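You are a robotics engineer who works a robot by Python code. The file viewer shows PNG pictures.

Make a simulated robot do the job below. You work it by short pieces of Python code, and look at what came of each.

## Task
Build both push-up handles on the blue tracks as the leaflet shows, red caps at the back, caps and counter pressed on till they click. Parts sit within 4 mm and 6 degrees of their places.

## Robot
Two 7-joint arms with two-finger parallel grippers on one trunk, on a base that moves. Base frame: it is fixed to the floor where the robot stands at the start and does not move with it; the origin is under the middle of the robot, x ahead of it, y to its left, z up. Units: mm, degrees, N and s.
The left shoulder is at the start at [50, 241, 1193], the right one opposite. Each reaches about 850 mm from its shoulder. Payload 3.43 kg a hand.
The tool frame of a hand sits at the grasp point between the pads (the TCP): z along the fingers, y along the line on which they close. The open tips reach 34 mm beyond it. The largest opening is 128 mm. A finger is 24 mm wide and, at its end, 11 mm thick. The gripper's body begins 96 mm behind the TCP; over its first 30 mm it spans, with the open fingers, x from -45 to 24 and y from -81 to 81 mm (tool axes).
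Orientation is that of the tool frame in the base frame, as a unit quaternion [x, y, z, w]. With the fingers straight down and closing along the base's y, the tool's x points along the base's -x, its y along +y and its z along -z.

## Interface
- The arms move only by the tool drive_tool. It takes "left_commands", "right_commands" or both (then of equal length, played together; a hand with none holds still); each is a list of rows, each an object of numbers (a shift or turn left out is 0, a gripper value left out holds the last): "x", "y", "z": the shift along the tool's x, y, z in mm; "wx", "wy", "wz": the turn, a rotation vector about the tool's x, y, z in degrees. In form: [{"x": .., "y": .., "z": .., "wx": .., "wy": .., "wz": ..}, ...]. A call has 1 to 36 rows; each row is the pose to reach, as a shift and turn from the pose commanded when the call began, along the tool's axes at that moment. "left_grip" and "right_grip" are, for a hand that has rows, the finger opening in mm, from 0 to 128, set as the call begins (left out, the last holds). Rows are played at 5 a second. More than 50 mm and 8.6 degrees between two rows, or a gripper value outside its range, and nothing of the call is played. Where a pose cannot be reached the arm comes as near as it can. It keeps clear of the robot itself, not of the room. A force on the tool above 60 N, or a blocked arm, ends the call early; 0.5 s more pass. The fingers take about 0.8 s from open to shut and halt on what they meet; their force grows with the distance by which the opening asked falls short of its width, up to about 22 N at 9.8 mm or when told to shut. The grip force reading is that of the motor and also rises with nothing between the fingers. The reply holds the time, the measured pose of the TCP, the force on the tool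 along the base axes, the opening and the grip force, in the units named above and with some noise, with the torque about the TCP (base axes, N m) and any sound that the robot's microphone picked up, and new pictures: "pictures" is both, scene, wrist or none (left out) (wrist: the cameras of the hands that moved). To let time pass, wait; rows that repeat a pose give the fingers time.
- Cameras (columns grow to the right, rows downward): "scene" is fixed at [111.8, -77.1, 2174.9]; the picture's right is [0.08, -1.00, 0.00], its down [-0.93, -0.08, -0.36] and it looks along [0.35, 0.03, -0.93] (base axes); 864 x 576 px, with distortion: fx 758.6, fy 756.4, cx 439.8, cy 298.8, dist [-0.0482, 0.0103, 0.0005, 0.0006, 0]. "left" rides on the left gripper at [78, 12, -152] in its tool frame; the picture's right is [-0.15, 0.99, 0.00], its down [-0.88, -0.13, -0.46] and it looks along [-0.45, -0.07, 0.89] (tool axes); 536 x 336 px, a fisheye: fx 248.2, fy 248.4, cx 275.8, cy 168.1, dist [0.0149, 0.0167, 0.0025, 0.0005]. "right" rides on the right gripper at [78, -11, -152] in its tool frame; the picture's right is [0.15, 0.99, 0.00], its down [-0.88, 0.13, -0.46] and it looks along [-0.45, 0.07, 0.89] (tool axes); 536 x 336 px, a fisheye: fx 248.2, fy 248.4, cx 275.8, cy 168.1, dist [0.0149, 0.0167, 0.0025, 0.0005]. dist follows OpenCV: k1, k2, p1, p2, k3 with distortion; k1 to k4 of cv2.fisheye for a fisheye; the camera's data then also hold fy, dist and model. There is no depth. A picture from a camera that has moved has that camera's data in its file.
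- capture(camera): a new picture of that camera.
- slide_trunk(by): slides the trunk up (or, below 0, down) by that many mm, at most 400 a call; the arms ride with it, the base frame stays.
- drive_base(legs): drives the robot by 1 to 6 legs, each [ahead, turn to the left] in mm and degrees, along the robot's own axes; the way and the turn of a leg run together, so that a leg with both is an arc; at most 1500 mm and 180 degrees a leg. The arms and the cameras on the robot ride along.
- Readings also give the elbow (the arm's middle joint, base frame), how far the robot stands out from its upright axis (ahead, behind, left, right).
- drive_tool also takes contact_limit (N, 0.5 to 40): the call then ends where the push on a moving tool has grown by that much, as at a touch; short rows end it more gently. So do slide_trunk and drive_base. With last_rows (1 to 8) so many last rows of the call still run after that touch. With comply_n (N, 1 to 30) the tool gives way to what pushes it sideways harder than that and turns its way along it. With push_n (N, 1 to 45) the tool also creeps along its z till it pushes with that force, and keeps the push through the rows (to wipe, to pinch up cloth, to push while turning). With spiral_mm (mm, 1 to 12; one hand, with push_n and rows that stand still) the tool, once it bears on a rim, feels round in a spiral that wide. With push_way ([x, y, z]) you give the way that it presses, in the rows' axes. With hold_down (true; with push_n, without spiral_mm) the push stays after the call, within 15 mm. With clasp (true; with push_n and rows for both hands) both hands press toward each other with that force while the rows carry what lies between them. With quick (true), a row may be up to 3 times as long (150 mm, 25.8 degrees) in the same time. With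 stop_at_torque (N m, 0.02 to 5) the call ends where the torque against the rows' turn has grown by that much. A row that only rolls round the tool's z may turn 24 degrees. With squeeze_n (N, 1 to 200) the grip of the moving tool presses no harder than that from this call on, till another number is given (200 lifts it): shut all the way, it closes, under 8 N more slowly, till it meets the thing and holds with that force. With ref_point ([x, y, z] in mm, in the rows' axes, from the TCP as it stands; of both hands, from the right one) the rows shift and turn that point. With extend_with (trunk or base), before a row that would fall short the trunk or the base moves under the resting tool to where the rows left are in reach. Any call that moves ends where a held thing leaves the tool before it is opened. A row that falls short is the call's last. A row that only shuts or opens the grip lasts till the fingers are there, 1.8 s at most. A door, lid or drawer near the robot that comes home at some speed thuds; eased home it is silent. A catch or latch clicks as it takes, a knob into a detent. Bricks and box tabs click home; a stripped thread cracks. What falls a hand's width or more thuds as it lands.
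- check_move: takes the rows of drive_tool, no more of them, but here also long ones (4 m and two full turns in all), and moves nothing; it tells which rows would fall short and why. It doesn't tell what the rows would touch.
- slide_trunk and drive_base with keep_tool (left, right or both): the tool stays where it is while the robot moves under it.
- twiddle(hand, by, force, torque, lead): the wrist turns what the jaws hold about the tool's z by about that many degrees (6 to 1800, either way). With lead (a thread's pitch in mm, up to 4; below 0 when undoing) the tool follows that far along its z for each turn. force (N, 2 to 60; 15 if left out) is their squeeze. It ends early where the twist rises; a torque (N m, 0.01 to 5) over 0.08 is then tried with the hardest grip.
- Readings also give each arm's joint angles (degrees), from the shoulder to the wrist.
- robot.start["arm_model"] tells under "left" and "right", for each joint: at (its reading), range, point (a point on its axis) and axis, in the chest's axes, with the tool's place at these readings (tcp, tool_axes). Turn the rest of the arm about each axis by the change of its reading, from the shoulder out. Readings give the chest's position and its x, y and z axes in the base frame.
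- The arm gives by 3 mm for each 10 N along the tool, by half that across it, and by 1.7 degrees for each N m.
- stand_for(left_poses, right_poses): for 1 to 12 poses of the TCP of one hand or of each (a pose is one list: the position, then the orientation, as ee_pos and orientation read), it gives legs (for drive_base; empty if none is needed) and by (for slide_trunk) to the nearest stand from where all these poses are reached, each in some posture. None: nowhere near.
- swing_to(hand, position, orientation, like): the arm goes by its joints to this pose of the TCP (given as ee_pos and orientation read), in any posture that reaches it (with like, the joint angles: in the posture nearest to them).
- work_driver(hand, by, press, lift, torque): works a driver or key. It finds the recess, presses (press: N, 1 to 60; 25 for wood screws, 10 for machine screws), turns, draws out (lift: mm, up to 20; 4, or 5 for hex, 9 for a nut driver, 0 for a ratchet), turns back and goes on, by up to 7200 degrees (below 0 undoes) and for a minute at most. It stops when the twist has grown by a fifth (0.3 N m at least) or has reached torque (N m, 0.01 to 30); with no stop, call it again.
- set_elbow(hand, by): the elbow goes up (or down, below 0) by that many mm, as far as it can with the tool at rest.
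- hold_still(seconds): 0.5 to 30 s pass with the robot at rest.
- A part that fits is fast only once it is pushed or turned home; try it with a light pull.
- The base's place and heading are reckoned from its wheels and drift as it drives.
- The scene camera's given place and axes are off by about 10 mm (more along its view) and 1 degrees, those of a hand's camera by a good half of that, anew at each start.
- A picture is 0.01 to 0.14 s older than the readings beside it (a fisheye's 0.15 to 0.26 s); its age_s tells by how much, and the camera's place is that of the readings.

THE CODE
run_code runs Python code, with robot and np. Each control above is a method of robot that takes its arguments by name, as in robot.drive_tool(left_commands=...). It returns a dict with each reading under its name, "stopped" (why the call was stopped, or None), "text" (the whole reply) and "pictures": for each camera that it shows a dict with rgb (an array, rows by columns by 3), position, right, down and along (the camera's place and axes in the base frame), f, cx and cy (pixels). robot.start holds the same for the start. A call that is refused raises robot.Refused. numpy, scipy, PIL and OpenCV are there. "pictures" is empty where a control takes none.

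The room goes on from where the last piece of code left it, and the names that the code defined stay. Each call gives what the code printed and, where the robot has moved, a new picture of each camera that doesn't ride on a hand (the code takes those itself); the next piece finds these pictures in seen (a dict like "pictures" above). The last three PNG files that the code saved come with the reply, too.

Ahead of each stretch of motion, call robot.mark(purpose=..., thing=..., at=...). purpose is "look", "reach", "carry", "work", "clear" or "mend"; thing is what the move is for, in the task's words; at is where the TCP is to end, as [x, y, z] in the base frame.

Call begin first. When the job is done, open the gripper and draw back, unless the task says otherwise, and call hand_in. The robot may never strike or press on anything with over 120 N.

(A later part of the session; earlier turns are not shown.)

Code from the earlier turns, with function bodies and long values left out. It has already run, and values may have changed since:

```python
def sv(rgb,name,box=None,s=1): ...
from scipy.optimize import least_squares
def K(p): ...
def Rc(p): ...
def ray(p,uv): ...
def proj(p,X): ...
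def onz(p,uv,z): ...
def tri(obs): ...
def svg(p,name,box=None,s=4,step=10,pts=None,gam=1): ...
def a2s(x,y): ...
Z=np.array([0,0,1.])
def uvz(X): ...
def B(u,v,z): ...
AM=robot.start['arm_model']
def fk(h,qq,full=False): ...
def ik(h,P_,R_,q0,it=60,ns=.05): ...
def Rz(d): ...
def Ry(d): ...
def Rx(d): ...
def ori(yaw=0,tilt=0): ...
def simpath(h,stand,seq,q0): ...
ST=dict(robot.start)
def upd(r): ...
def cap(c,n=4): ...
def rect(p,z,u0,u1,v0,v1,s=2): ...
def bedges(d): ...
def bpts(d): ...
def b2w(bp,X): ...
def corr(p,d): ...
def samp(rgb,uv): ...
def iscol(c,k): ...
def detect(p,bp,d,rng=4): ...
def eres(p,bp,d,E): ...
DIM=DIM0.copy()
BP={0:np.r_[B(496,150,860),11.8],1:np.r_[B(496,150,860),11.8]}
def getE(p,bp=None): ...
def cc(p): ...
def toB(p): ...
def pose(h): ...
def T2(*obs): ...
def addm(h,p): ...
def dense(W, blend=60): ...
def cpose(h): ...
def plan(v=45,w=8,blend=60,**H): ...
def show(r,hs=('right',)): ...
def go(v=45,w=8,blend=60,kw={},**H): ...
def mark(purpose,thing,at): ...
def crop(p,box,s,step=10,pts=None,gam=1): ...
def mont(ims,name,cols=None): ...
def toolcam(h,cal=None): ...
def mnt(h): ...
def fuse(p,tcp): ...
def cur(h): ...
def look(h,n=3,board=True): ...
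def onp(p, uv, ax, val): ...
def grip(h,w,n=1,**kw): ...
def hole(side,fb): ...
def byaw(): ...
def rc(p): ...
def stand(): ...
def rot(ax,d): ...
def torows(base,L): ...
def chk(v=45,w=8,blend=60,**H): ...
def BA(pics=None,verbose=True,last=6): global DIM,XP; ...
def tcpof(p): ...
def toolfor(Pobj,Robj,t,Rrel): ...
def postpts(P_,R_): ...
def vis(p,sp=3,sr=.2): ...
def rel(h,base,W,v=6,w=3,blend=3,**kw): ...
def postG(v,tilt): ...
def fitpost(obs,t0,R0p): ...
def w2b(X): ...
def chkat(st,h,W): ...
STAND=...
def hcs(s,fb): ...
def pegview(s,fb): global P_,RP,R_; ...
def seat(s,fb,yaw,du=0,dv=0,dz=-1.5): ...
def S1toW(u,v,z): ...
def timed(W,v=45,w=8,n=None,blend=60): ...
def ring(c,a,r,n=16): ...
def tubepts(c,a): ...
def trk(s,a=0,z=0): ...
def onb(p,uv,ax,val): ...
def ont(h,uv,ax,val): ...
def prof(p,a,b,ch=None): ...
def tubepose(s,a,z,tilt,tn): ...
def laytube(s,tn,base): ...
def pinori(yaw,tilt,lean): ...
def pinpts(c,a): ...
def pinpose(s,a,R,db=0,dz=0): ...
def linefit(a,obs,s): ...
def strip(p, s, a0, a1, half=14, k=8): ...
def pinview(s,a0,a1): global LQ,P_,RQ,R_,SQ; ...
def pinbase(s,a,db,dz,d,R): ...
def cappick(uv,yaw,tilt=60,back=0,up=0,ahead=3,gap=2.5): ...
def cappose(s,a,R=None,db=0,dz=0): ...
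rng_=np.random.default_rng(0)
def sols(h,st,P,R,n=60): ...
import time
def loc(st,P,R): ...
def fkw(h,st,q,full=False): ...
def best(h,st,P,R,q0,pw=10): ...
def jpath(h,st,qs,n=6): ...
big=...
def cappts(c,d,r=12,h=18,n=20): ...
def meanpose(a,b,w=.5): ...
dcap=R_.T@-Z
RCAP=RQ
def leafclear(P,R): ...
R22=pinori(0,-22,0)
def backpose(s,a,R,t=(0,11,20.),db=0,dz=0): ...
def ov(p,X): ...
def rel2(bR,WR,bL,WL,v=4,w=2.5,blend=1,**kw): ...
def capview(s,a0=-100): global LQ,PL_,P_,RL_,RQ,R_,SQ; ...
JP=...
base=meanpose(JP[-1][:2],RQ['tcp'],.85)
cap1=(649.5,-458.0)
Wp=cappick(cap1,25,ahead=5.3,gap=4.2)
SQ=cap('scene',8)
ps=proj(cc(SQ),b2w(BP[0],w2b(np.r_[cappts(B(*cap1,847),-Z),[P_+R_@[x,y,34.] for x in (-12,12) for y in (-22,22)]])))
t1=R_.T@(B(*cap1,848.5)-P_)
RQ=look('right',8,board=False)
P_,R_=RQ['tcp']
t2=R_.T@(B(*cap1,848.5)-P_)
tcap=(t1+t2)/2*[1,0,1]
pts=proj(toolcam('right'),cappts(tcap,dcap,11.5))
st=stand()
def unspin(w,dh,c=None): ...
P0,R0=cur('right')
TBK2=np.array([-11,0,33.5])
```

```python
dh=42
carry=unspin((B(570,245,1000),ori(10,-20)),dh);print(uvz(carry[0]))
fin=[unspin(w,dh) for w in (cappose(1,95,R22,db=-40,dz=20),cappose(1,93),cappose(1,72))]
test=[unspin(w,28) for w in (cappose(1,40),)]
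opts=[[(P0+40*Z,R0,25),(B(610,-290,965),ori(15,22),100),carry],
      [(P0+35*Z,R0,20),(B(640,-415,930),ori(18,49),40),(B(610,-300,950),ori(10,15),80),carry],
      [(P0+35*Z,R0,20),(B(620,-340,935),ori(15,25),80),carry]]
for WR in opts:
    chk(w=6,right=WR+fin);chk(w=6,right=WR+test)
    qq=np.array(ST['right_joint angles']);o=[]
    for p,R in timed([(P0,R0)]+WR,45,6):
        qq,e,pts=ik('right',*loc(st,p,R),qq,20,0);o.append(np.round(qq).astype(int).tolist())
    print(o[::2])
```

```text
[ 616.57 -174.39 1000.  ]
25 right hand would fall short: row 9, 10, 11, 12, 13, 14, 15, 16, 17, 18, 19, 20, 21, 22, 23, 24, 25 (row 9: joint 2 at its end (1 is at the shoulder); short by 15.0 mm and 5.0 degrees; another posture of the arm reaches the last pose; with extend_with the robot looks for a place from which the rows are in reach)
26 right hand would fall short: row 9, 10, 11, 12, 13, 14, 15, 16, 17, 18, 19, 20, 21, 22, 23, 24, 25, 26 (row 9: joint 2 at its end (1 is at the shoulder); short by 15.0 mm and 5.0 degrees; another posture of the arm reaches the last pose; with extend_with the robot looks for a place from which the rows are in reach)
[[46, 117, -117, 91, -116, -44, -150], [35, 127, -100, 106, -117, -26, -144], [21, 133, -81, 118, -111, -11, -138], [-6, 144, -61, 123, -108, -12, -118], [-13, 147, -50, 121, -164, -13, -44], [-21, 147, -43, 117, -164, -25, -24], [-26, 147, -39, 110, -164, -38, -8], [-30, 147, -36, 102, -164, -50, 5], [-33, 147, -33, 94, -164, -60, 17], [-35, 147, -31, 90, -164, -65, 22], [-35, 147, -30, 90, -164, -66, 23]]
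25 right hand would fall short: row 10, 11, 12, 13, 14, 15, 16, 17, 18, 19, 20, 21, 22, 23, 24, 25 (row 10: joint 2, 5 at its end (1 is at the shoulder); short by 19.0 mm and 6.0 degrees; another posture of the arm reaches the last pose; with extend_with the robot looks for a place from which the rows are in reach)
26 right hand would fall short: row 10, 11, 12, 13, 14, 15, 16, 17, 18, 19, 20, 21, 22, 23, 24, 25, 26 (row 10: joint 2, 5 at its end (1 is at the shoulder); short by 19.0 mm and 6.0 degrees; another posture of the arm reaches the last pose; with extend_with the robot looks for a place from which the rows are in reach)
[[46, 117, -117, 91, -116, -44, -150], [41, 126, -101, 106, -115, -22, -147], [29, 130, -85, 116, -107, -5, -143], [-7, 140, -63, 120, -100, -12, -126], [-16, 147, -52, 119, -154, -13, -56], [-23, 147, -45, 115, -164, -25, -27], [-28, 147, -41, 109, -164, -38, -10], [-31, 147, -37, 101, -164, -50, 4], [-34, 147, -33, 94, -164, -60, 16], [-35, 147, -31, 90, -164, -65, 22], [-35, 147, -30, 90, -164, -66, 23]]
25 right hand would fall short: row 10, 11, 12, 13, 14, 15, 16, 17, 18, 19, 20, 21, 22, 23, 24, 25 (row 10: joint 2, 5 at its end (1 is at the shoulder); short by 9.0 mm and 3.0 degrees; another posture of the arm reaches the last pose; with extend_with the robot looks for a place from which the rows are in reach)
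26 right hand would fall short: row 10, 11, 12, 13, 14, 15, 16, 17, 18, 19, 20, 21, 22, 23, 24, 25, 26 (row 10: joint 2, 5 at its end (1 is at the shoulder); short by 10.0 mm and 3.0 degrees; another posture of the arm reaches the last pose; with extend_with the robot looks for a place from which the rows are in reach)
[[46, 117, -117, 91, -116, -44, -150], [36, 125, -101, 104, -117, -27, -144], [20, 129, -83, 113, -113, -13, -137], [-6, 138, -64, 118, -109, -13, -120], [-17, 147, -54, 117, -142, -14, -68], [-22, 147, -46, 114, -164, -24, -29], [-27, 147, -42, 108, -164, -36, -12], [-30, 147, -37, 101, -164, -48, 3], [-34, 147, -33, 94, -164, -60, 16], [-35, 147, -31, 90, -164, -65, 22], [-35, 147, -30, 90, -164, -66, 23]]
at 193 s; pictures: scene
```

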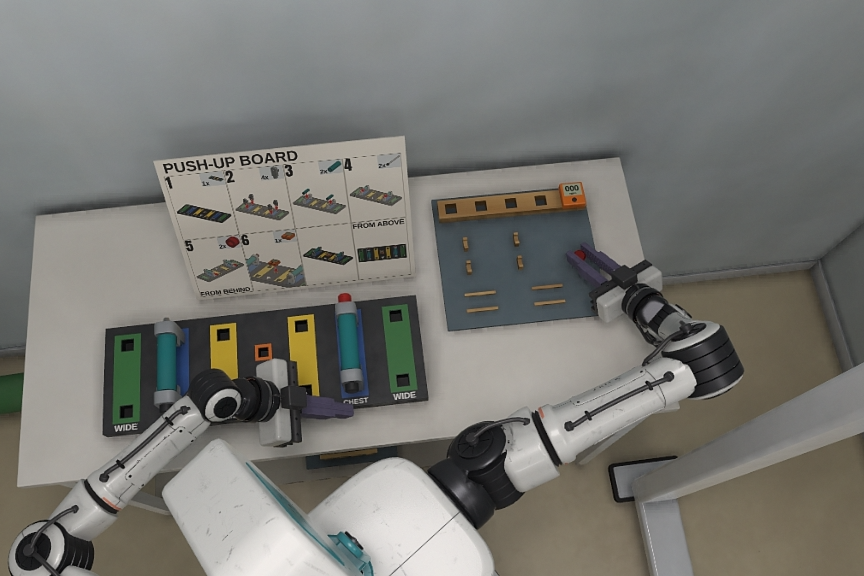

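```python
rg=np.array(AM['right']['range'])
def sim(WR,ns=0,q0=None,start=None,st_=None):
    qq=np.array(ST['right_joint angles'] if q0 is None else q0);Q=[qq];E=0
    for p,R in timed([start or (P0,R0)]+WR,45,6):
        qq,e,pts=ik('right',*loc(st_ or st,p,R),qq,8,ns);Q.append(qq);E=max(E,e)
    Q=np.array(Q);return Q,E,np.min(np.minimum(Q-rg[:,0],rg[:,1]-Q)),np.abs(np.diff(Q,axis=0)).max()
res=[];t0=time.time()
while time.time()-t0<40:
    x=rng_.uniform([560,-450,930,-15,-10,-35],[700,-250,990,45,45,25])
    WR=[(P0+35*Z,R0,20),(B(*x[:3]),pinori(*x[3:]),100),carry]
    Q,E,m,dq=sim(WR)
    res.append((x,Q,E,m,dq))
good=[r_ for r_ in res if r_[2]<1 and r_[1][-1][0]>50];print(len(res),len(good))
good.sort(key=lambda r_:r_[4]-r_[3]+len(r_[1]))
for x,Q,E,m,dq in good[:8]:
    print(np.round(x),len(Q),round(m),round(dq),np.round(Q[-1]))
    WR=[(P0+35*Z,R0,20),(B(*x[:3]),pinori(*x[3:]),100),carry];chk(w=6,right=WR+fin+test)
```

```text
586 135
[ 632. -441.  936.    2.   37.   -9.] 23 14 17 [  84.   82.  -77.   90.  -71.  101. -102.]
29 every row is in reach
[ 663. -308.  930.   11.   39.    8.] 23 11 14 [  63.   81.  -54.   90.  -74.  104. -101.]
28 every row is in reach
[ 684. -347.  943.    9.   44.    7.] 23 10 14 [  61.   80.  -50.   90.  -75.  105. -101.]
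28 every row is in reach
[ 636. -444.  932.   11.   38.  -31.] 26 14 16 [ 111.   82. -108.   90.  -68.   97. -103.]
32 every row is in reach
[ 691. -361.  935.   11.   36.  -24.] 25 16 19 [ 105.   82. -102.   90.  -68.   98. -103.]
31 every row is in reach
[ 630. -276.  935.    9.   40.   15.] 23 15 20 [  92.   82.  -87.   90.  -70.  100. -102.]
28 every row is in reach
[ 580. -369.  944.   -4.   15.  -14.] 24 12 16 [  69.   81.  -61.   90.  -73.  103. -101.]
29 every row is in reach
[ 627. -324.  948.   22.   35.  -28.] 26 14 17 [  91.   82.  -85.   90.  -70.  100. -102.]
32 every row is in reach
at 193 s; pictures: scene
```

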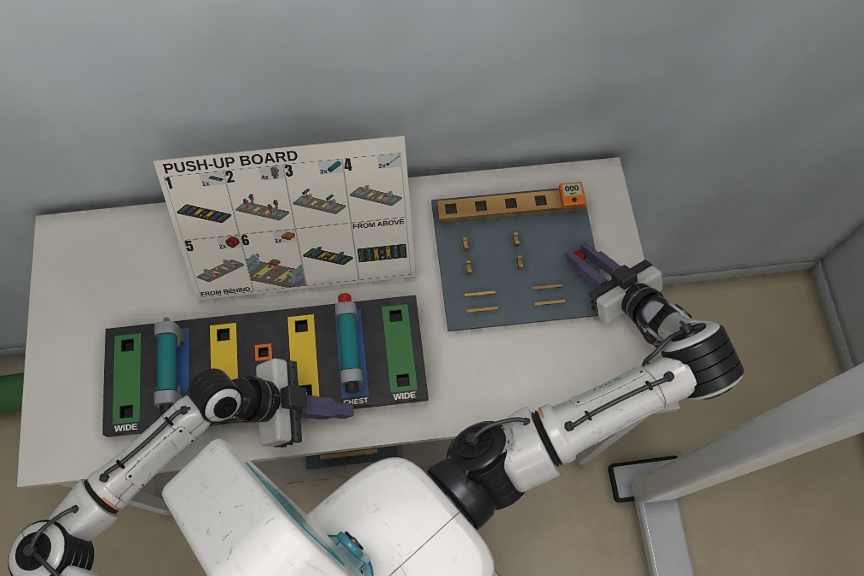

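```python
cands=[g[0] for g in good[:8]]+[np.array([640,-330,932,12,42,-5.]),np.array([630,-300,935,8,38,0.]),np.array([640,-370,932,5,40,-8.])]
for x in cands:
    o=[]
    for k in range(12):
        y=x+rng_.normal(0,1,6)*[6,6,3,1.5,1.5,1.5]
        Q,E,m,dq=sim([(P0+35*Z,R0,20),(B(*y[:3]),pinori(*y[3:]),100),carry],ns=[0,.005,.015][k%3]);o.append((E<1 and Q[-1][0]>50,m,dq))
    o=np.array(o,float);print(np.round(x),o[:,0].mean().round(2),np.median(o[:,1]).round(),np.median(o[:,2]).round())
```

```text
[ 632. -441.  936.    2.   37.   -9.] 1.0 13.0 16.0
[ 663. -308.  930.   11.   39.    8.] 0.67 11.0 13.0
[ 684. -347.  943.    9.   44.    7.] 0.42 11.0 14.0
[ 636. -444.  932.   11.   38.  -31.] 1.0 14.0 15.0
[ 691. -361.  935.   11.   36.  -24.] 1.0 16.0 19.0
[ 630. -276.  935.    9.   40.   15.] 1.0 15.0 19.0
[ 580. -369.  944.   -4.   15.  -14.] 0.92 12.0 16.0
[ 627. -324.  948.   22.   35.  -28.] 1.0 13.0 16.0
[ 640. -330.  932.   12.   42.   -5.] 1.0 15.0 24.0
[ 630. -300.  935.    8.   38.    0.] 1.0 16.0 24.0
[ 640. -370.  932.    5.   40.   -8.] 1.0 15.0 22.0
at 193 s; pictures: none, as the robot has not moved
```

```python
x=cands[0];WR=[(P0+35*Z,R0,20),(B(*x[:3]),pinori(*x[3:]),100),carry]
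print([leafclear(*unspin(carry,-a)) for a in range(0,46,5)])
mark('carry','red cap',cappose(1,93)[0])
r=go(w=6,right=WR)
RQ=look('right',6);LQ=look('left',8);vis(LQ);big(LQ,'l.png');big(RQ,'r.png')
print(ST['stands out'])
```

```text
[42, 17, 11, 9, 13, 21, 34, 47, 61, 80]
right uvz [ 617.03 -175.59  998.9 ] ypr [-31.82  19.97  -0.14] F [0.32 0.55 0.1 ] T [ 0.   -0.03 -0.04] w 22.9 21.9 q [70.5, 80.6, -62.2, 89.4, -73.5, 103.2, -101.6] elb [ 455.29 -402.61 1178.9 ]
t 198.2 chest z 1193.2 stopped None ["right joints allow a turn about the tool's z of: [270.0, -70.0]", 'stops so far: 1']
(158, 157, np.float64(0.156), array([ 0.39, -0.25, -1.38,  0.01,  0.04,  0.12,  0.35]))
(77, 71, np.float64(0.153), array([-0.54, -1.99, -0.2 , -0.29,  0.11,  0.07,  0.26]))
vis-read [-0.14  0.72 -0.69] [-0.2  -0.02 -0.  ]
[470.0, 280.0, 323.0, 598.0]
at 198 s; pictures: scene, l.png, r.png
```

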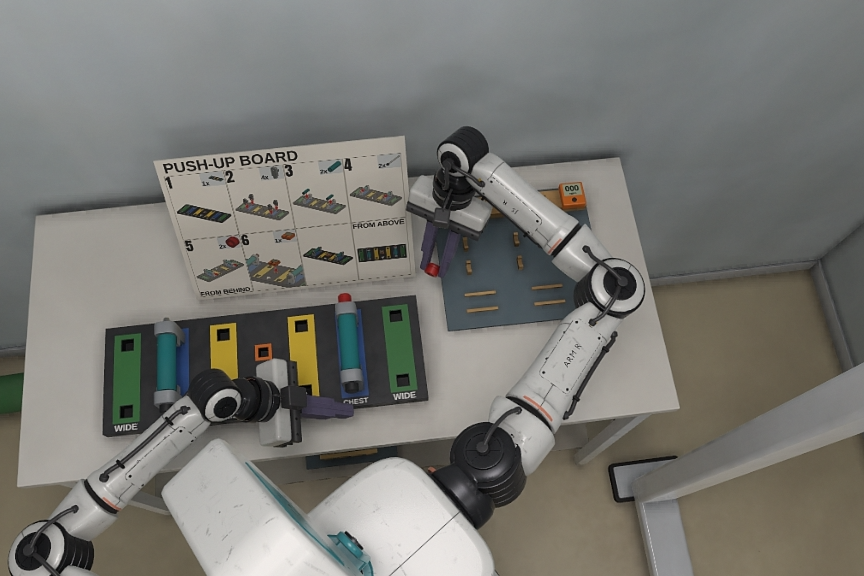

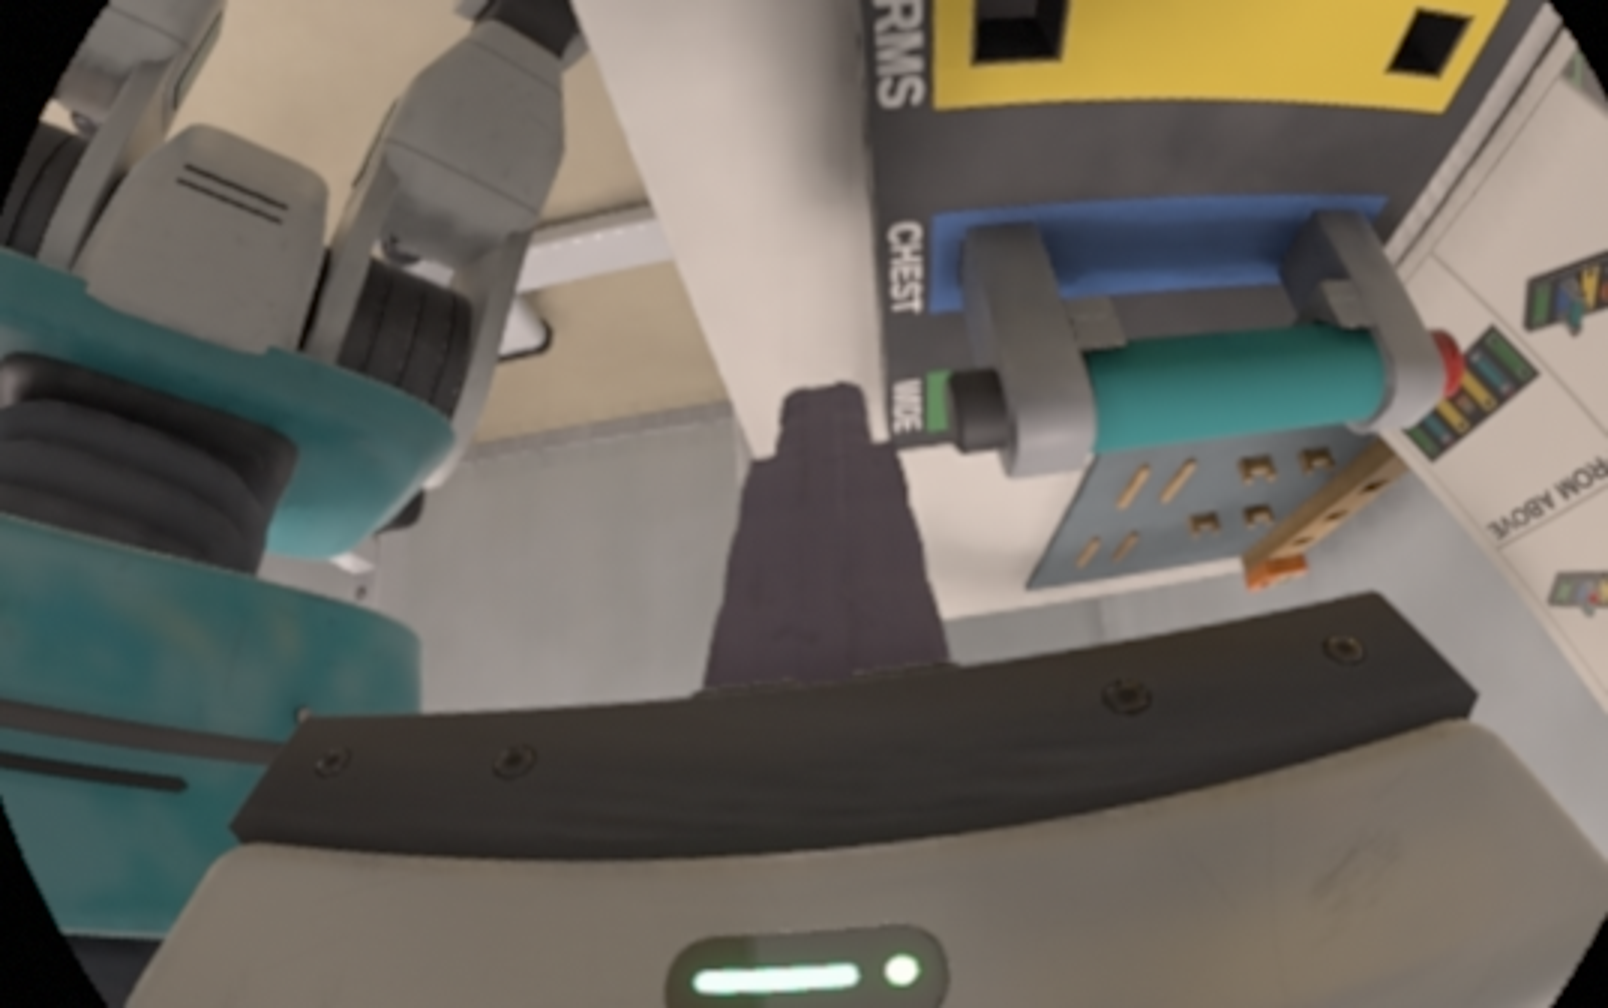

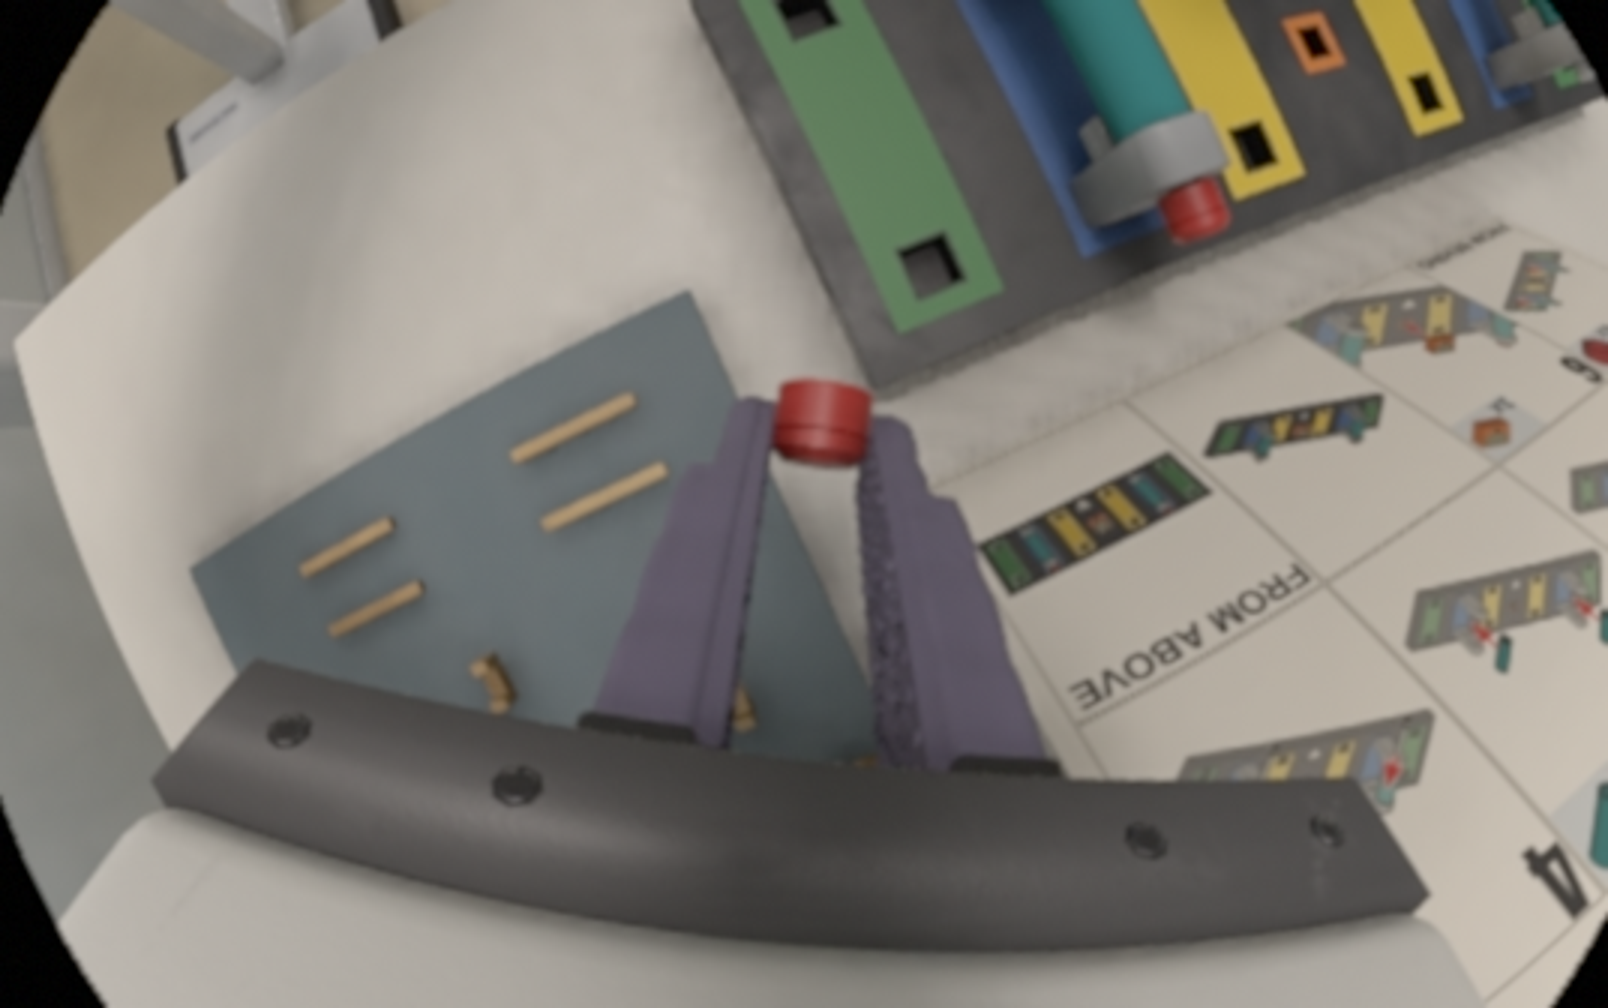

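```python
r=upd(robot.drive_base(legs=[[0,42]]));show(r,['right','left']);print(stand())
STAND+=1;BP[STAND]=BP[STAND-1].copy()
RQ=look('right',8);LQ=look('left',8);big(RQ,'r.png');big(LQ,'l.png')
```

```text
right uvz [559.79 265.33 999.2 ] ypr [11.91 19.72  0.26] F [0.69 0.37 0.5 ] T [-0.03 -0.04  0.  ] w 22.9 21.8 q [70.3, 81.0, -62.1, 89.9, -73.4, 102.8, -101.2] elb [ 601.77  -13.44 1179.2 ]
left uvz [249.51 240.76 951.9 ] ypr [-45.34 -40.25   0.28] F [ 0.59 -0.12  0.7 ] T [-0.04 -0.02  0.  ] w 0.0 17.4 q [77.5, 10.0, -87.7, 97.5, 104.3, -60.5, -44.1] elb [-156.39  371.23 1125.2 ]
t 200.9 chest z 1193.2 stopped None ['stops so far: 1']
(np.float64(47.554734709452255), np.float64(-28.118983031283626), 79.2, 1193.2)
(245, 245, np.float64(0.154), array([-2.24,  1.6 , -0.41,  0.15, -0.02,  0.35,  0.33]))
(170, 166, np.float64(0.162), array([ 1.87, -0.46,  1.35, -0.13, -0.31,  0.09,  0.35]))
at 201 s; pictures: scene, r.png, l.png
```

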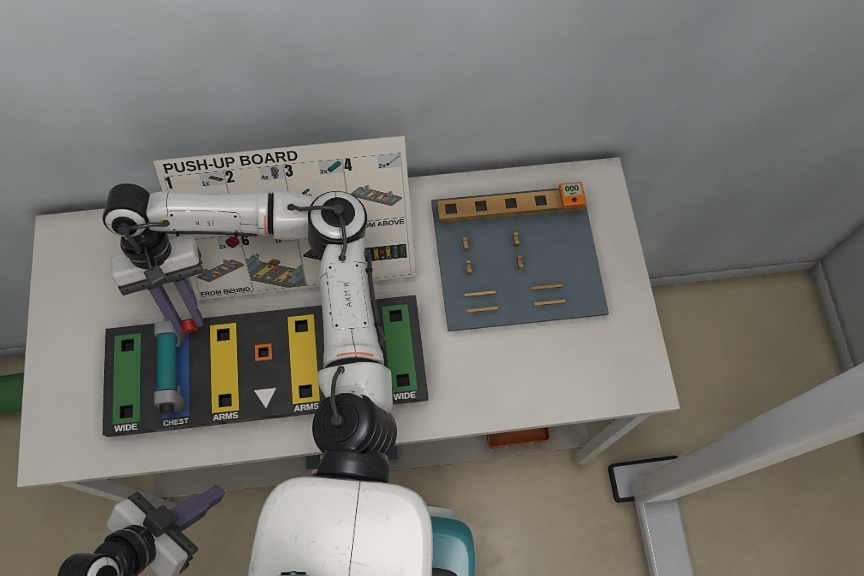

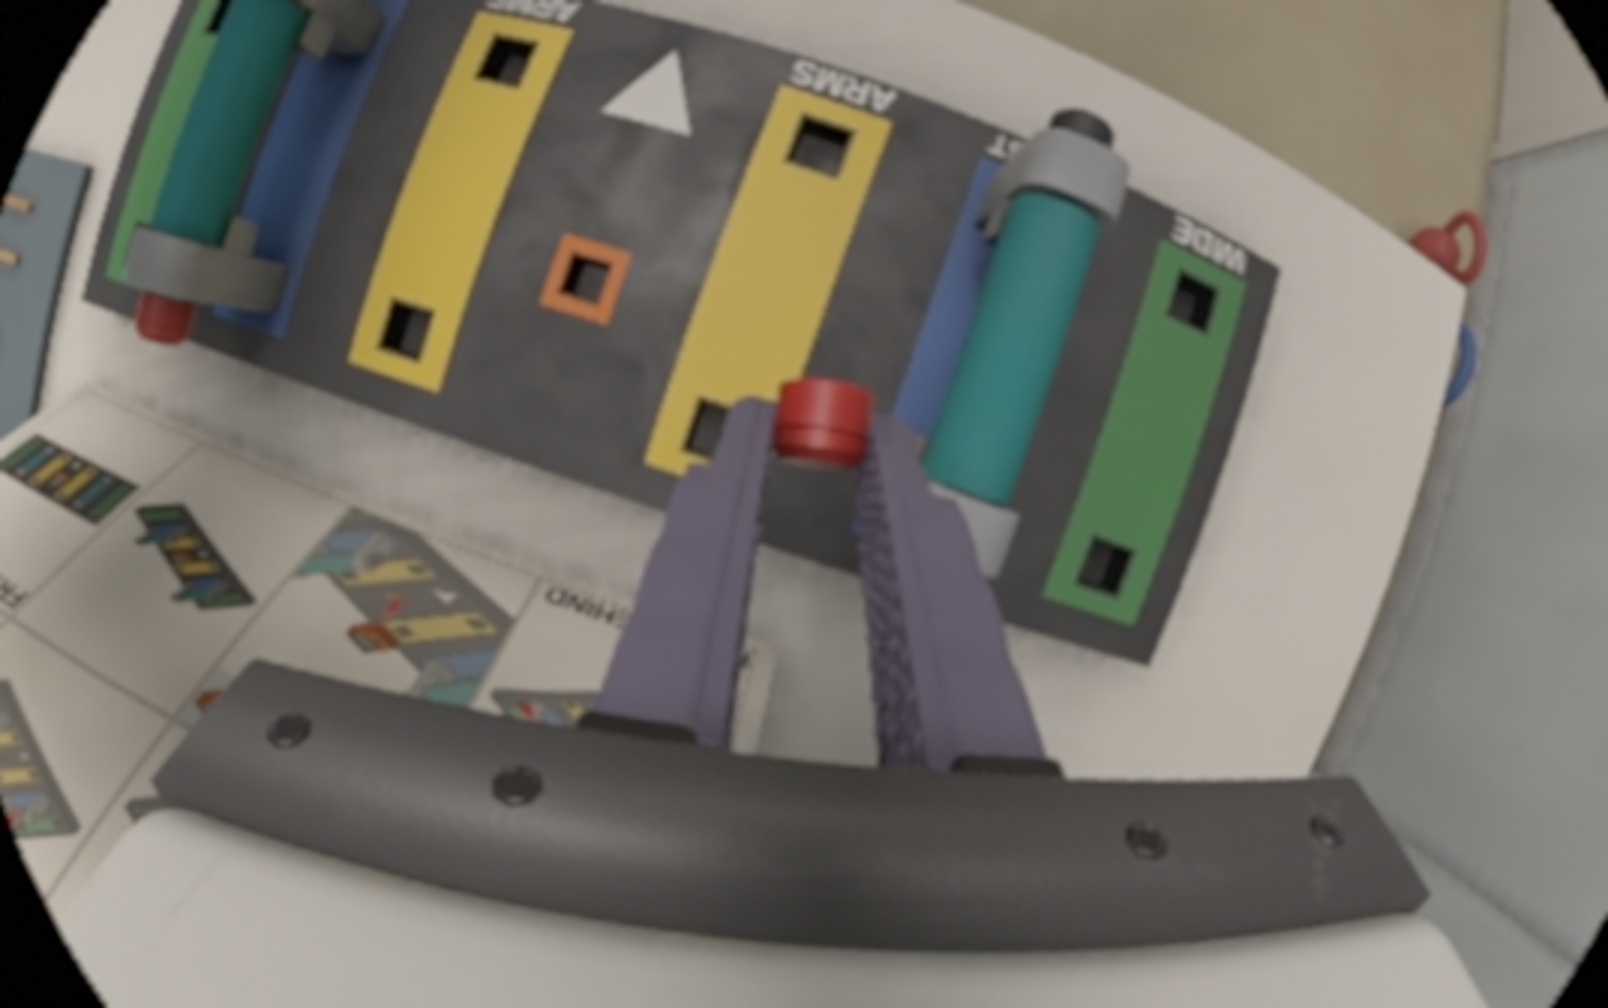

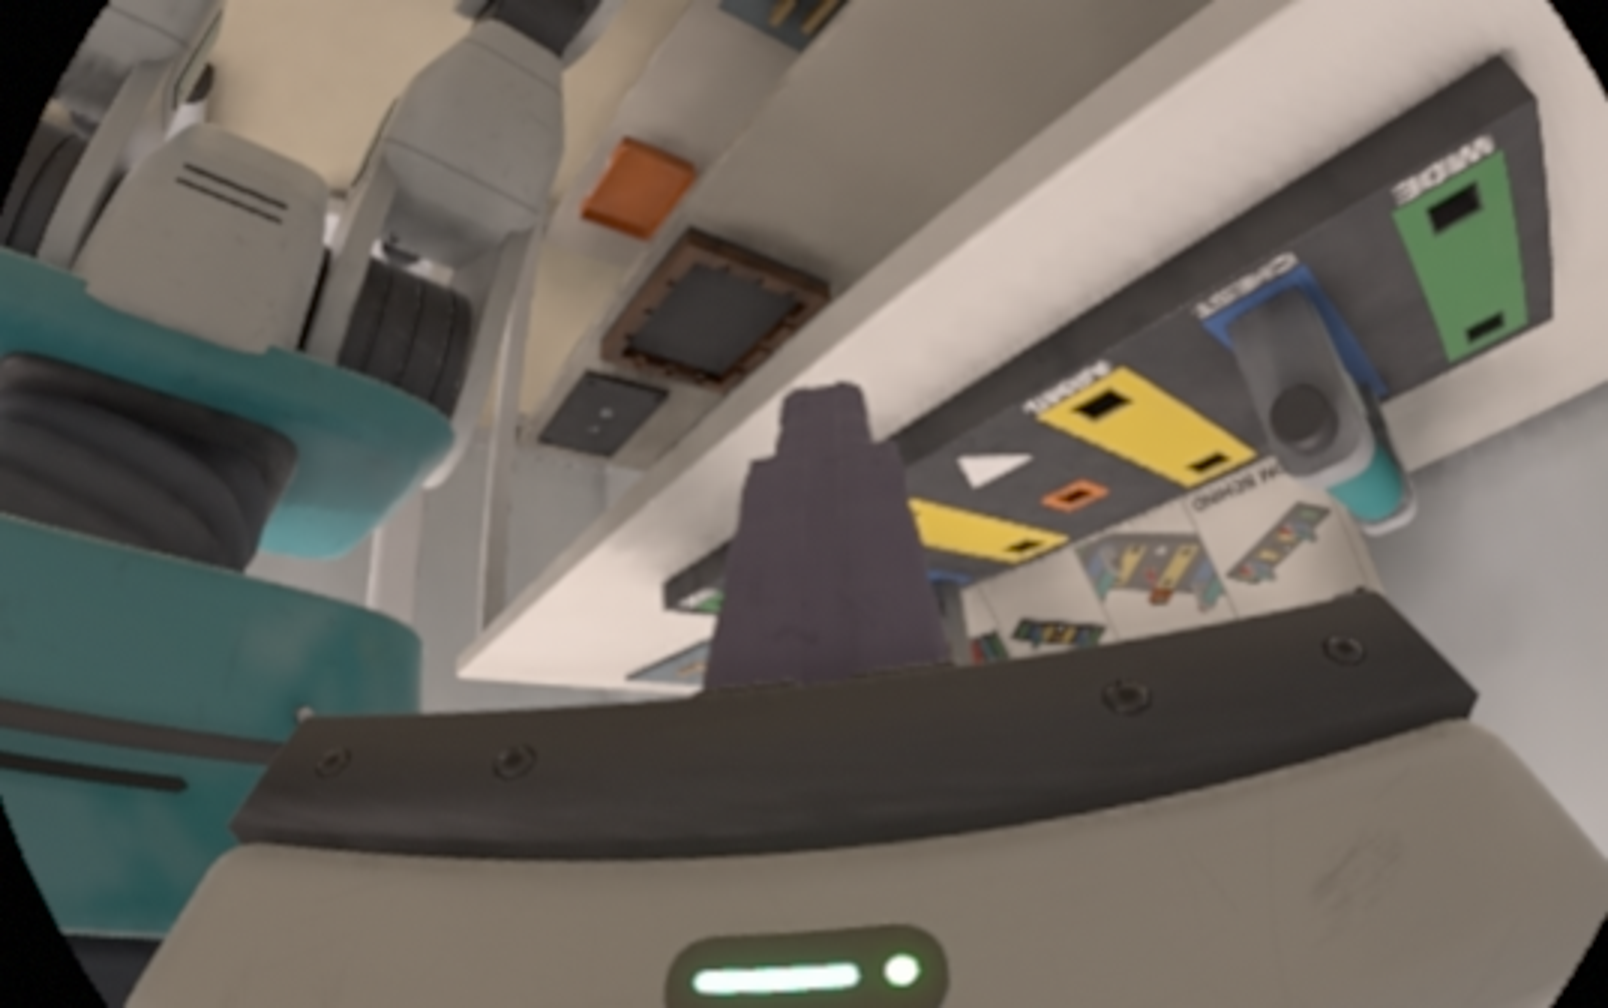

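```python
def reboard(pics):
    b0=BP[STAND].copy();pcs=[cc(p) for p in pics]
    def f(x):
        bp=b0+np.r_[x[:2],0,x[2]];r=[]
        for i,p in enumerate(pics):
            e=x[3+7*i:10+7*i];sg=p.get('sig',1.5)
            r+=[(eres(corr(pcs[i],e),bp,DIM,p['E'])+e[6])/.5,e[:3]/.4/sg,e[3:6]/.07/sg,[(e[6]-.35)/.1]]
        return np.concatenate(r)
    x=least_squares(f,np.zeros(3+7*len(pics))).x;BP[STAND]=b0+np.r_[x[:2],0,x[2]]
    for i,p in enumerate(pics): p['e']=x[3+7*i:10+7*i];print(p['e'])
    print('board moved by',uvz(np.r_[x[:2],0]),x[2])
reboard([RQ,LQ])
st=stand();P0,R0=cur('right')
TBK=np.array([-11,0,33.5]);RL=pinori(0,35,0)
WR=[cappose(1,98,pinori(2,-24,0),db=-42,dz=24)+(20,),cappose(1,92,dz=-1.8)]
WL=[backpose(1,-115,RL,TBK,db=-5,dz=3)+(20,),backpose(1,-93,RL,TBK,dz=-.8)]
print([leafclear(*w) for w in timed([(P0,R0)]+WR,15,3)])
Q,E,m,dq=sim(WR);print(np.round(Q[-1]),E,m,dq)
if chk(v=21,w=6,right=WR,left=WL):
    r=go(v=21,w=6,right=WR,left=WL)
    capview(1)
    mont([crop(LQ,(235,95,325,165),10,10,None,.6)],'c.png')
```

```text
[ 0.11  0.14 -0.53  0.07 -0.    0.02  0.33]
[-0.13 -0.34  0.21 -0.06 -0.03 -0.06  0.36]
board moved by [-1.12  1.51  0.  ] 0.32660407964371835
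[72, 62, 49, 36, 24, 14, 8, 5, 3, 2, 2]
[  68.   66.  -64.   53.  -73.  102. -113.] 2.9613020995860246e-11 12.200000000000003 10.832512437446468
14 every row is in reach
right uvz [620.05 317.61 938.5 ] ypr [ 0.56 29.98 -0.02] F [-0.1  -0.49 -0.3 ] T [-0.01 -0.04  0.01] w 22.9 21.9 q [67.6, 66.2, -63.4, 53.3, -73.3, 102.4, -113.5] elb [ 588.12   57.65 1149.6 ]
left uvz [374.54 314.05 943.  ] ypr [  0.76 -35.11  -0.12] F [ 0.81  0.95 -0.7 ] T [-0.02  0.01 -0.01] w 0.0 17.4 q [84.2, -8.9, -94.9, 81.2, 76.1, -51.0, 15.6] elb [ -57.56  353.85 1163.2 ]
t 203.7 chest z 1195.8 stopped None ["left joints allow a turn about the tool's z of: [190.0, -170.0]", "right joints allow a turn about the tool's z of: [280.0, -60.0]", 'stops so far: 1']
(222, 218, np.float64(0.161), array([-1.01, -0.73, -0.1 ,  0.07,  0.02, -0.01,  0.35]))
(261, 255, np.float64(0.153), array([-0.2 , -0.65, -0.55,  0.01,  0.  , -0.01,  0.34]))
vis-read [-0.8  -1.09  0.06] [0.01 0.07 0.02]
vis-read [-0.94 -0.08 -0.37] [-0.01 -0.01 -0.  ]
cap [ 91.41 159.1   54.73] read [ 92.24 160.18  54.64] dir [0.27 0.34] back [-94.43 159.74  55.1 ] [-93.49 159.81  55.46]
at 204 s; pictures: scene, c2.png, c.png
```

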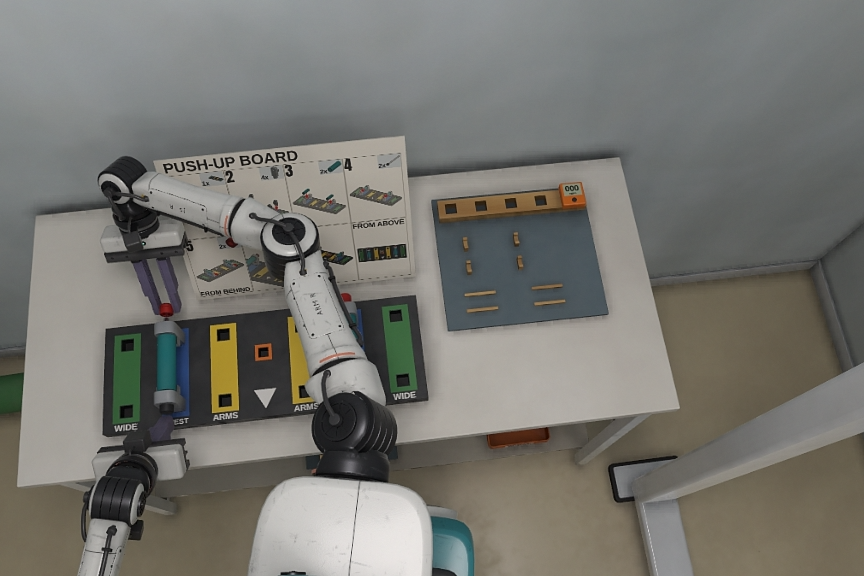

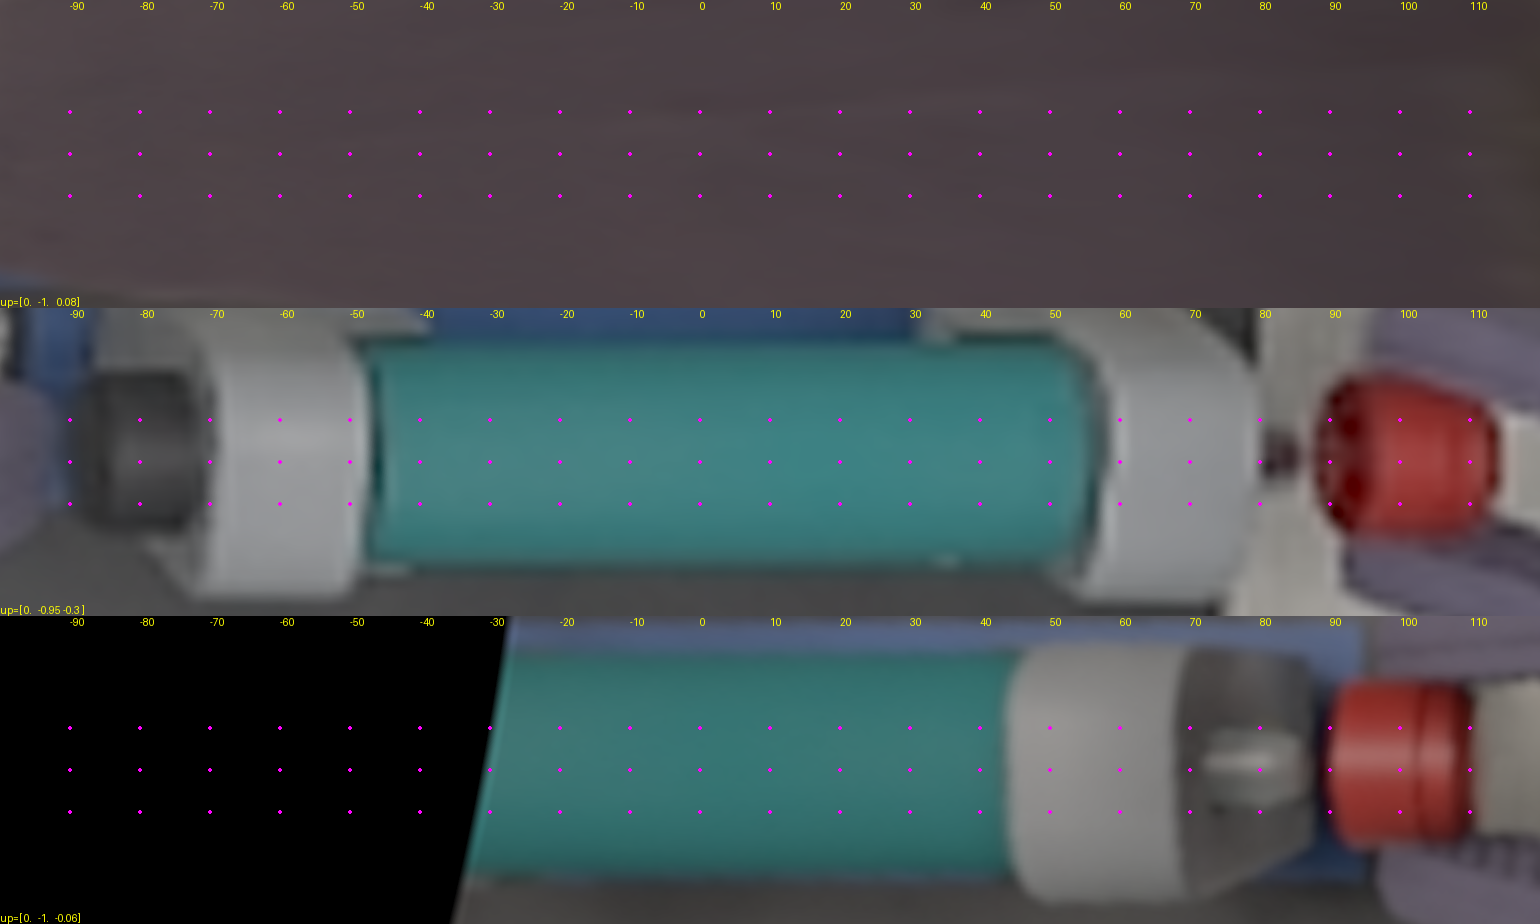

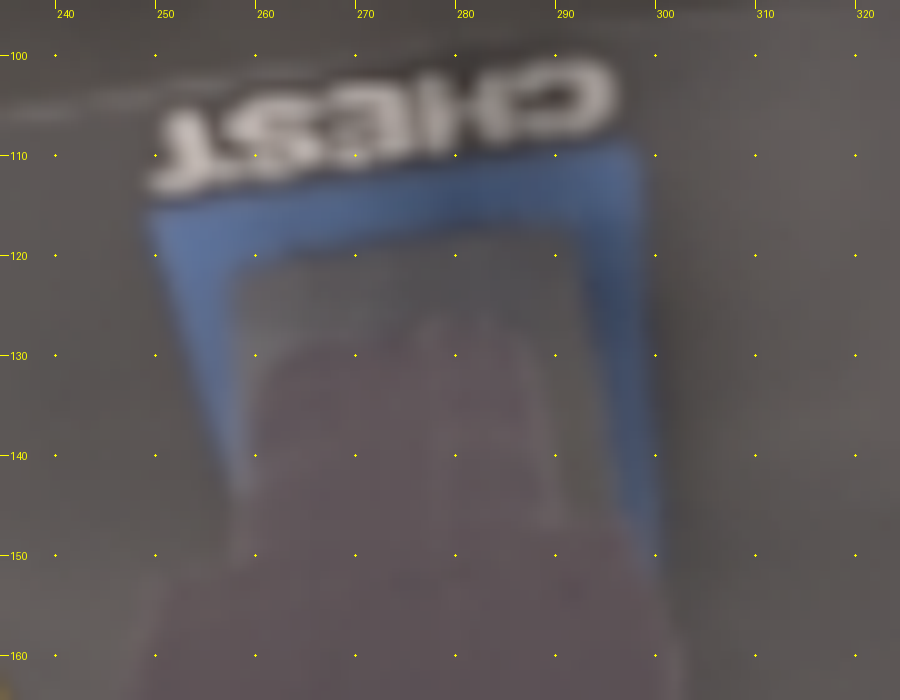

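```python
mark('work','red cap',cappose(1,74)[0])
bR=cappose(1,91.7,db=-.6,dz=-2.2);bL=backpose(1,-94,RL,TBK)
LR=timed([bR,cappose(1,88,db=-.3,dz=-1.9),cappose(1,73.4,db=-.3,dz=-1.9)],2.5,2,None,1)
LL=timed([bL,backpose(1,-86.8,RL,TBK)],2.5,2,None,1);LL=LL+[LL[-1]]*(len(LR)-len(LL)-2)+[backpose(1,-86.5,RL,TBK),backpose(1,-86.3,RL,TBK)]
print(len(LR),len(LL))
r=upd(robot.drive_tool(right_commands=torows(bR,LR),left_commands=torows(bL,LL),contact_limit=5));show(r,['right','left'])
capview(1)
```

```text
10 10
right uvz [602.11 317.79 939.9 ] ypr [ 0.54 29.84 -0.04] F [-0.19  0.55 -0.4 ] T [ 0.01 -0.07  0.01] w 22.9 22.3 q [66.0, 68.4, -62.9, 59.8, -71.8, 100.5, -109.5] elb [ 590.77   46.88 1150.8 ]
left uvz [381.31 314.67 942.5 ] ypr [  0.84 -34.9   -0.  ] F [-0.57  0.22  0.1 ] T [-0.01 -0.01 -0.01] w 0.0 17.7 q [84.1, -10.3, -94.8, 79.2, 76.5, -51.3, 14.8] elb [ -49.18  347.5  1164.8 ]
t 206.7 chest z 1195.8 stopped stopped in row 10 (left hand): the force on the tool changed by as much as was asked; the commanded pose now lies on the row's line, as far along as the tool got ["left joints allow a turn about the tool's z of: [190.0, -170.0]", "right joints allow a turn about the tool's z of: [280.0, -60.0]", 'heard: snap', 'stops so far: 1', "stopped in row 10 (left hand): the force on the tool changed by as much as was asked; the commanded pose now lies on the row's line, as far along as the tool got"]
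(243, 240, np.float64(0.149), array([-0.72,  0.26, -0.51,  0.15,  0.08,  0.06,  0.35]))
(266, 255, np.float64(0.143), array([-1.23, -0.34, -0.46, -0.06, -0.  ,  0.02,  0.33]))
vis-read [-0.17 -0.53  0.55] [ 0.05  0.12 -0.05]
vis-read [-0.75 -1.17 -0.07] [ 0.01 -0.08 -0.03]
cap [ 75.28 159.    56.08] read [ 75.5  159.49  55.47] dir [0.34 0.2 ] back [-87.39 159.27  54.63] [-86.65 160.44  54.66]
at 207 s; pictures: scene, c2.png
```

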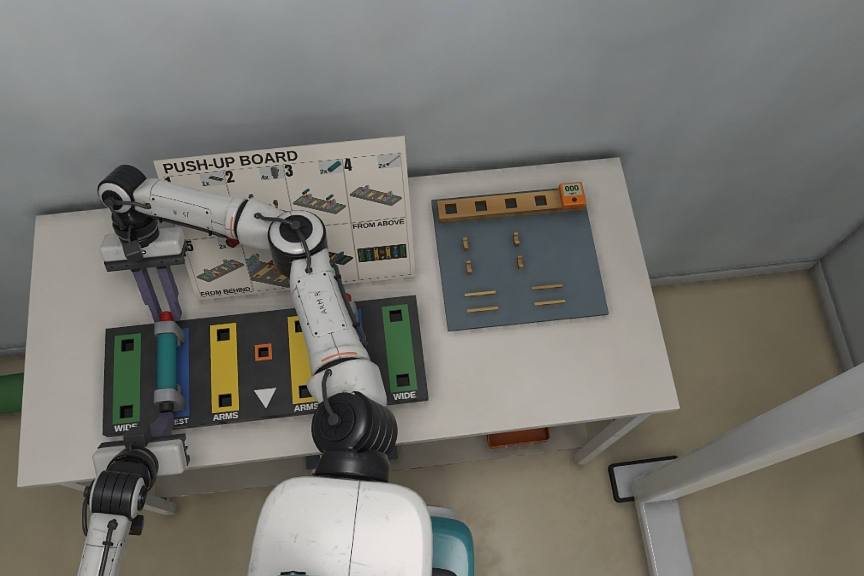

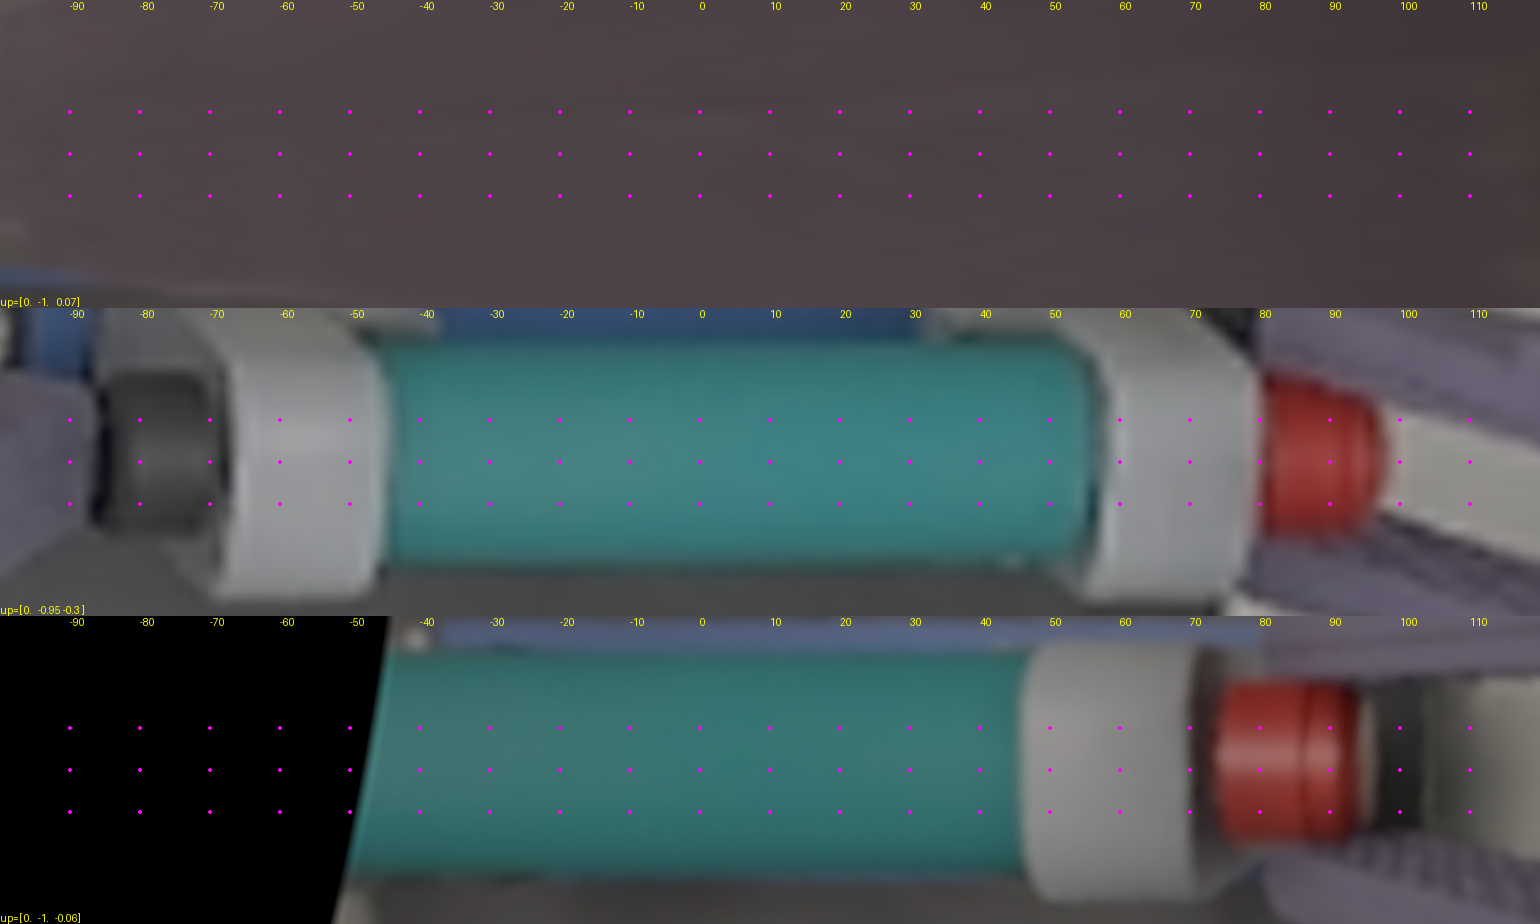

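```python
r=rel2(cappose(1,75.3),[cappose(1,77.4)],backpose(1,-86.5,RL,TBK),[backpose(1,-92,RL,TBK)],v=3,contact_limit=6)
capview(1)
```

```text
right uvz [603.66 318.38 940.7 ] ypr [ 0.68 29.86  0.  ] F [-2.79 -0.13 -0.8 ] T [-0.02 -0.03 -0.01] w 22.9 21.8 q [66.3, 68.0, -62.9, 59.0, -72.0, 100.8, -109.9] elb [ 587.82   47.91 1150.3 ]
left uvz [375.37 315.61 941.9 ] ypr [  0.84 -34.9   -0.  ] F [-0.69  0.14  0.6 ] T [0.   0.02 0.01] w 0.0 17.5 q [84.1, -9.2, -94.7, 80.7, 76.2, -51.4, 15.3] elb [ -54.73  354.18 1161.7 ]
t 208.0 chest z 1195.8 stopped None ["left joints allow a turn about the tool's z of: [190.0, -170.0]", "right joints allow a turn about the tool's z of: [280.0, -60.0]", 'stops so far: 1']
(243, 240, np.float64(0.162), array([-0.78, -0.19,  0.43,  0.07, -0.01,  0.04,  0.37]))
(262, 257, np.float64(0.152), array([-0.97,  0.16,  0.13, -0.06, -0.03, -0.01,  0.34]))
vis-read [-0.33 -0.84 -0.42] [-0.02  0.04 -0.03]
vis-read [ 0.09 -1.07  0.11] [-0.03 -0.06 -0.04]
cap [ 75.98 159.87  56.4 ] read [ 76.34 160.69  56.8 ] dir [0.21 0.24] back [-92.9  159.82  54.7 ] [-93.   160.92  54.56]
at 208 s; pictures: scene, c2.png
```

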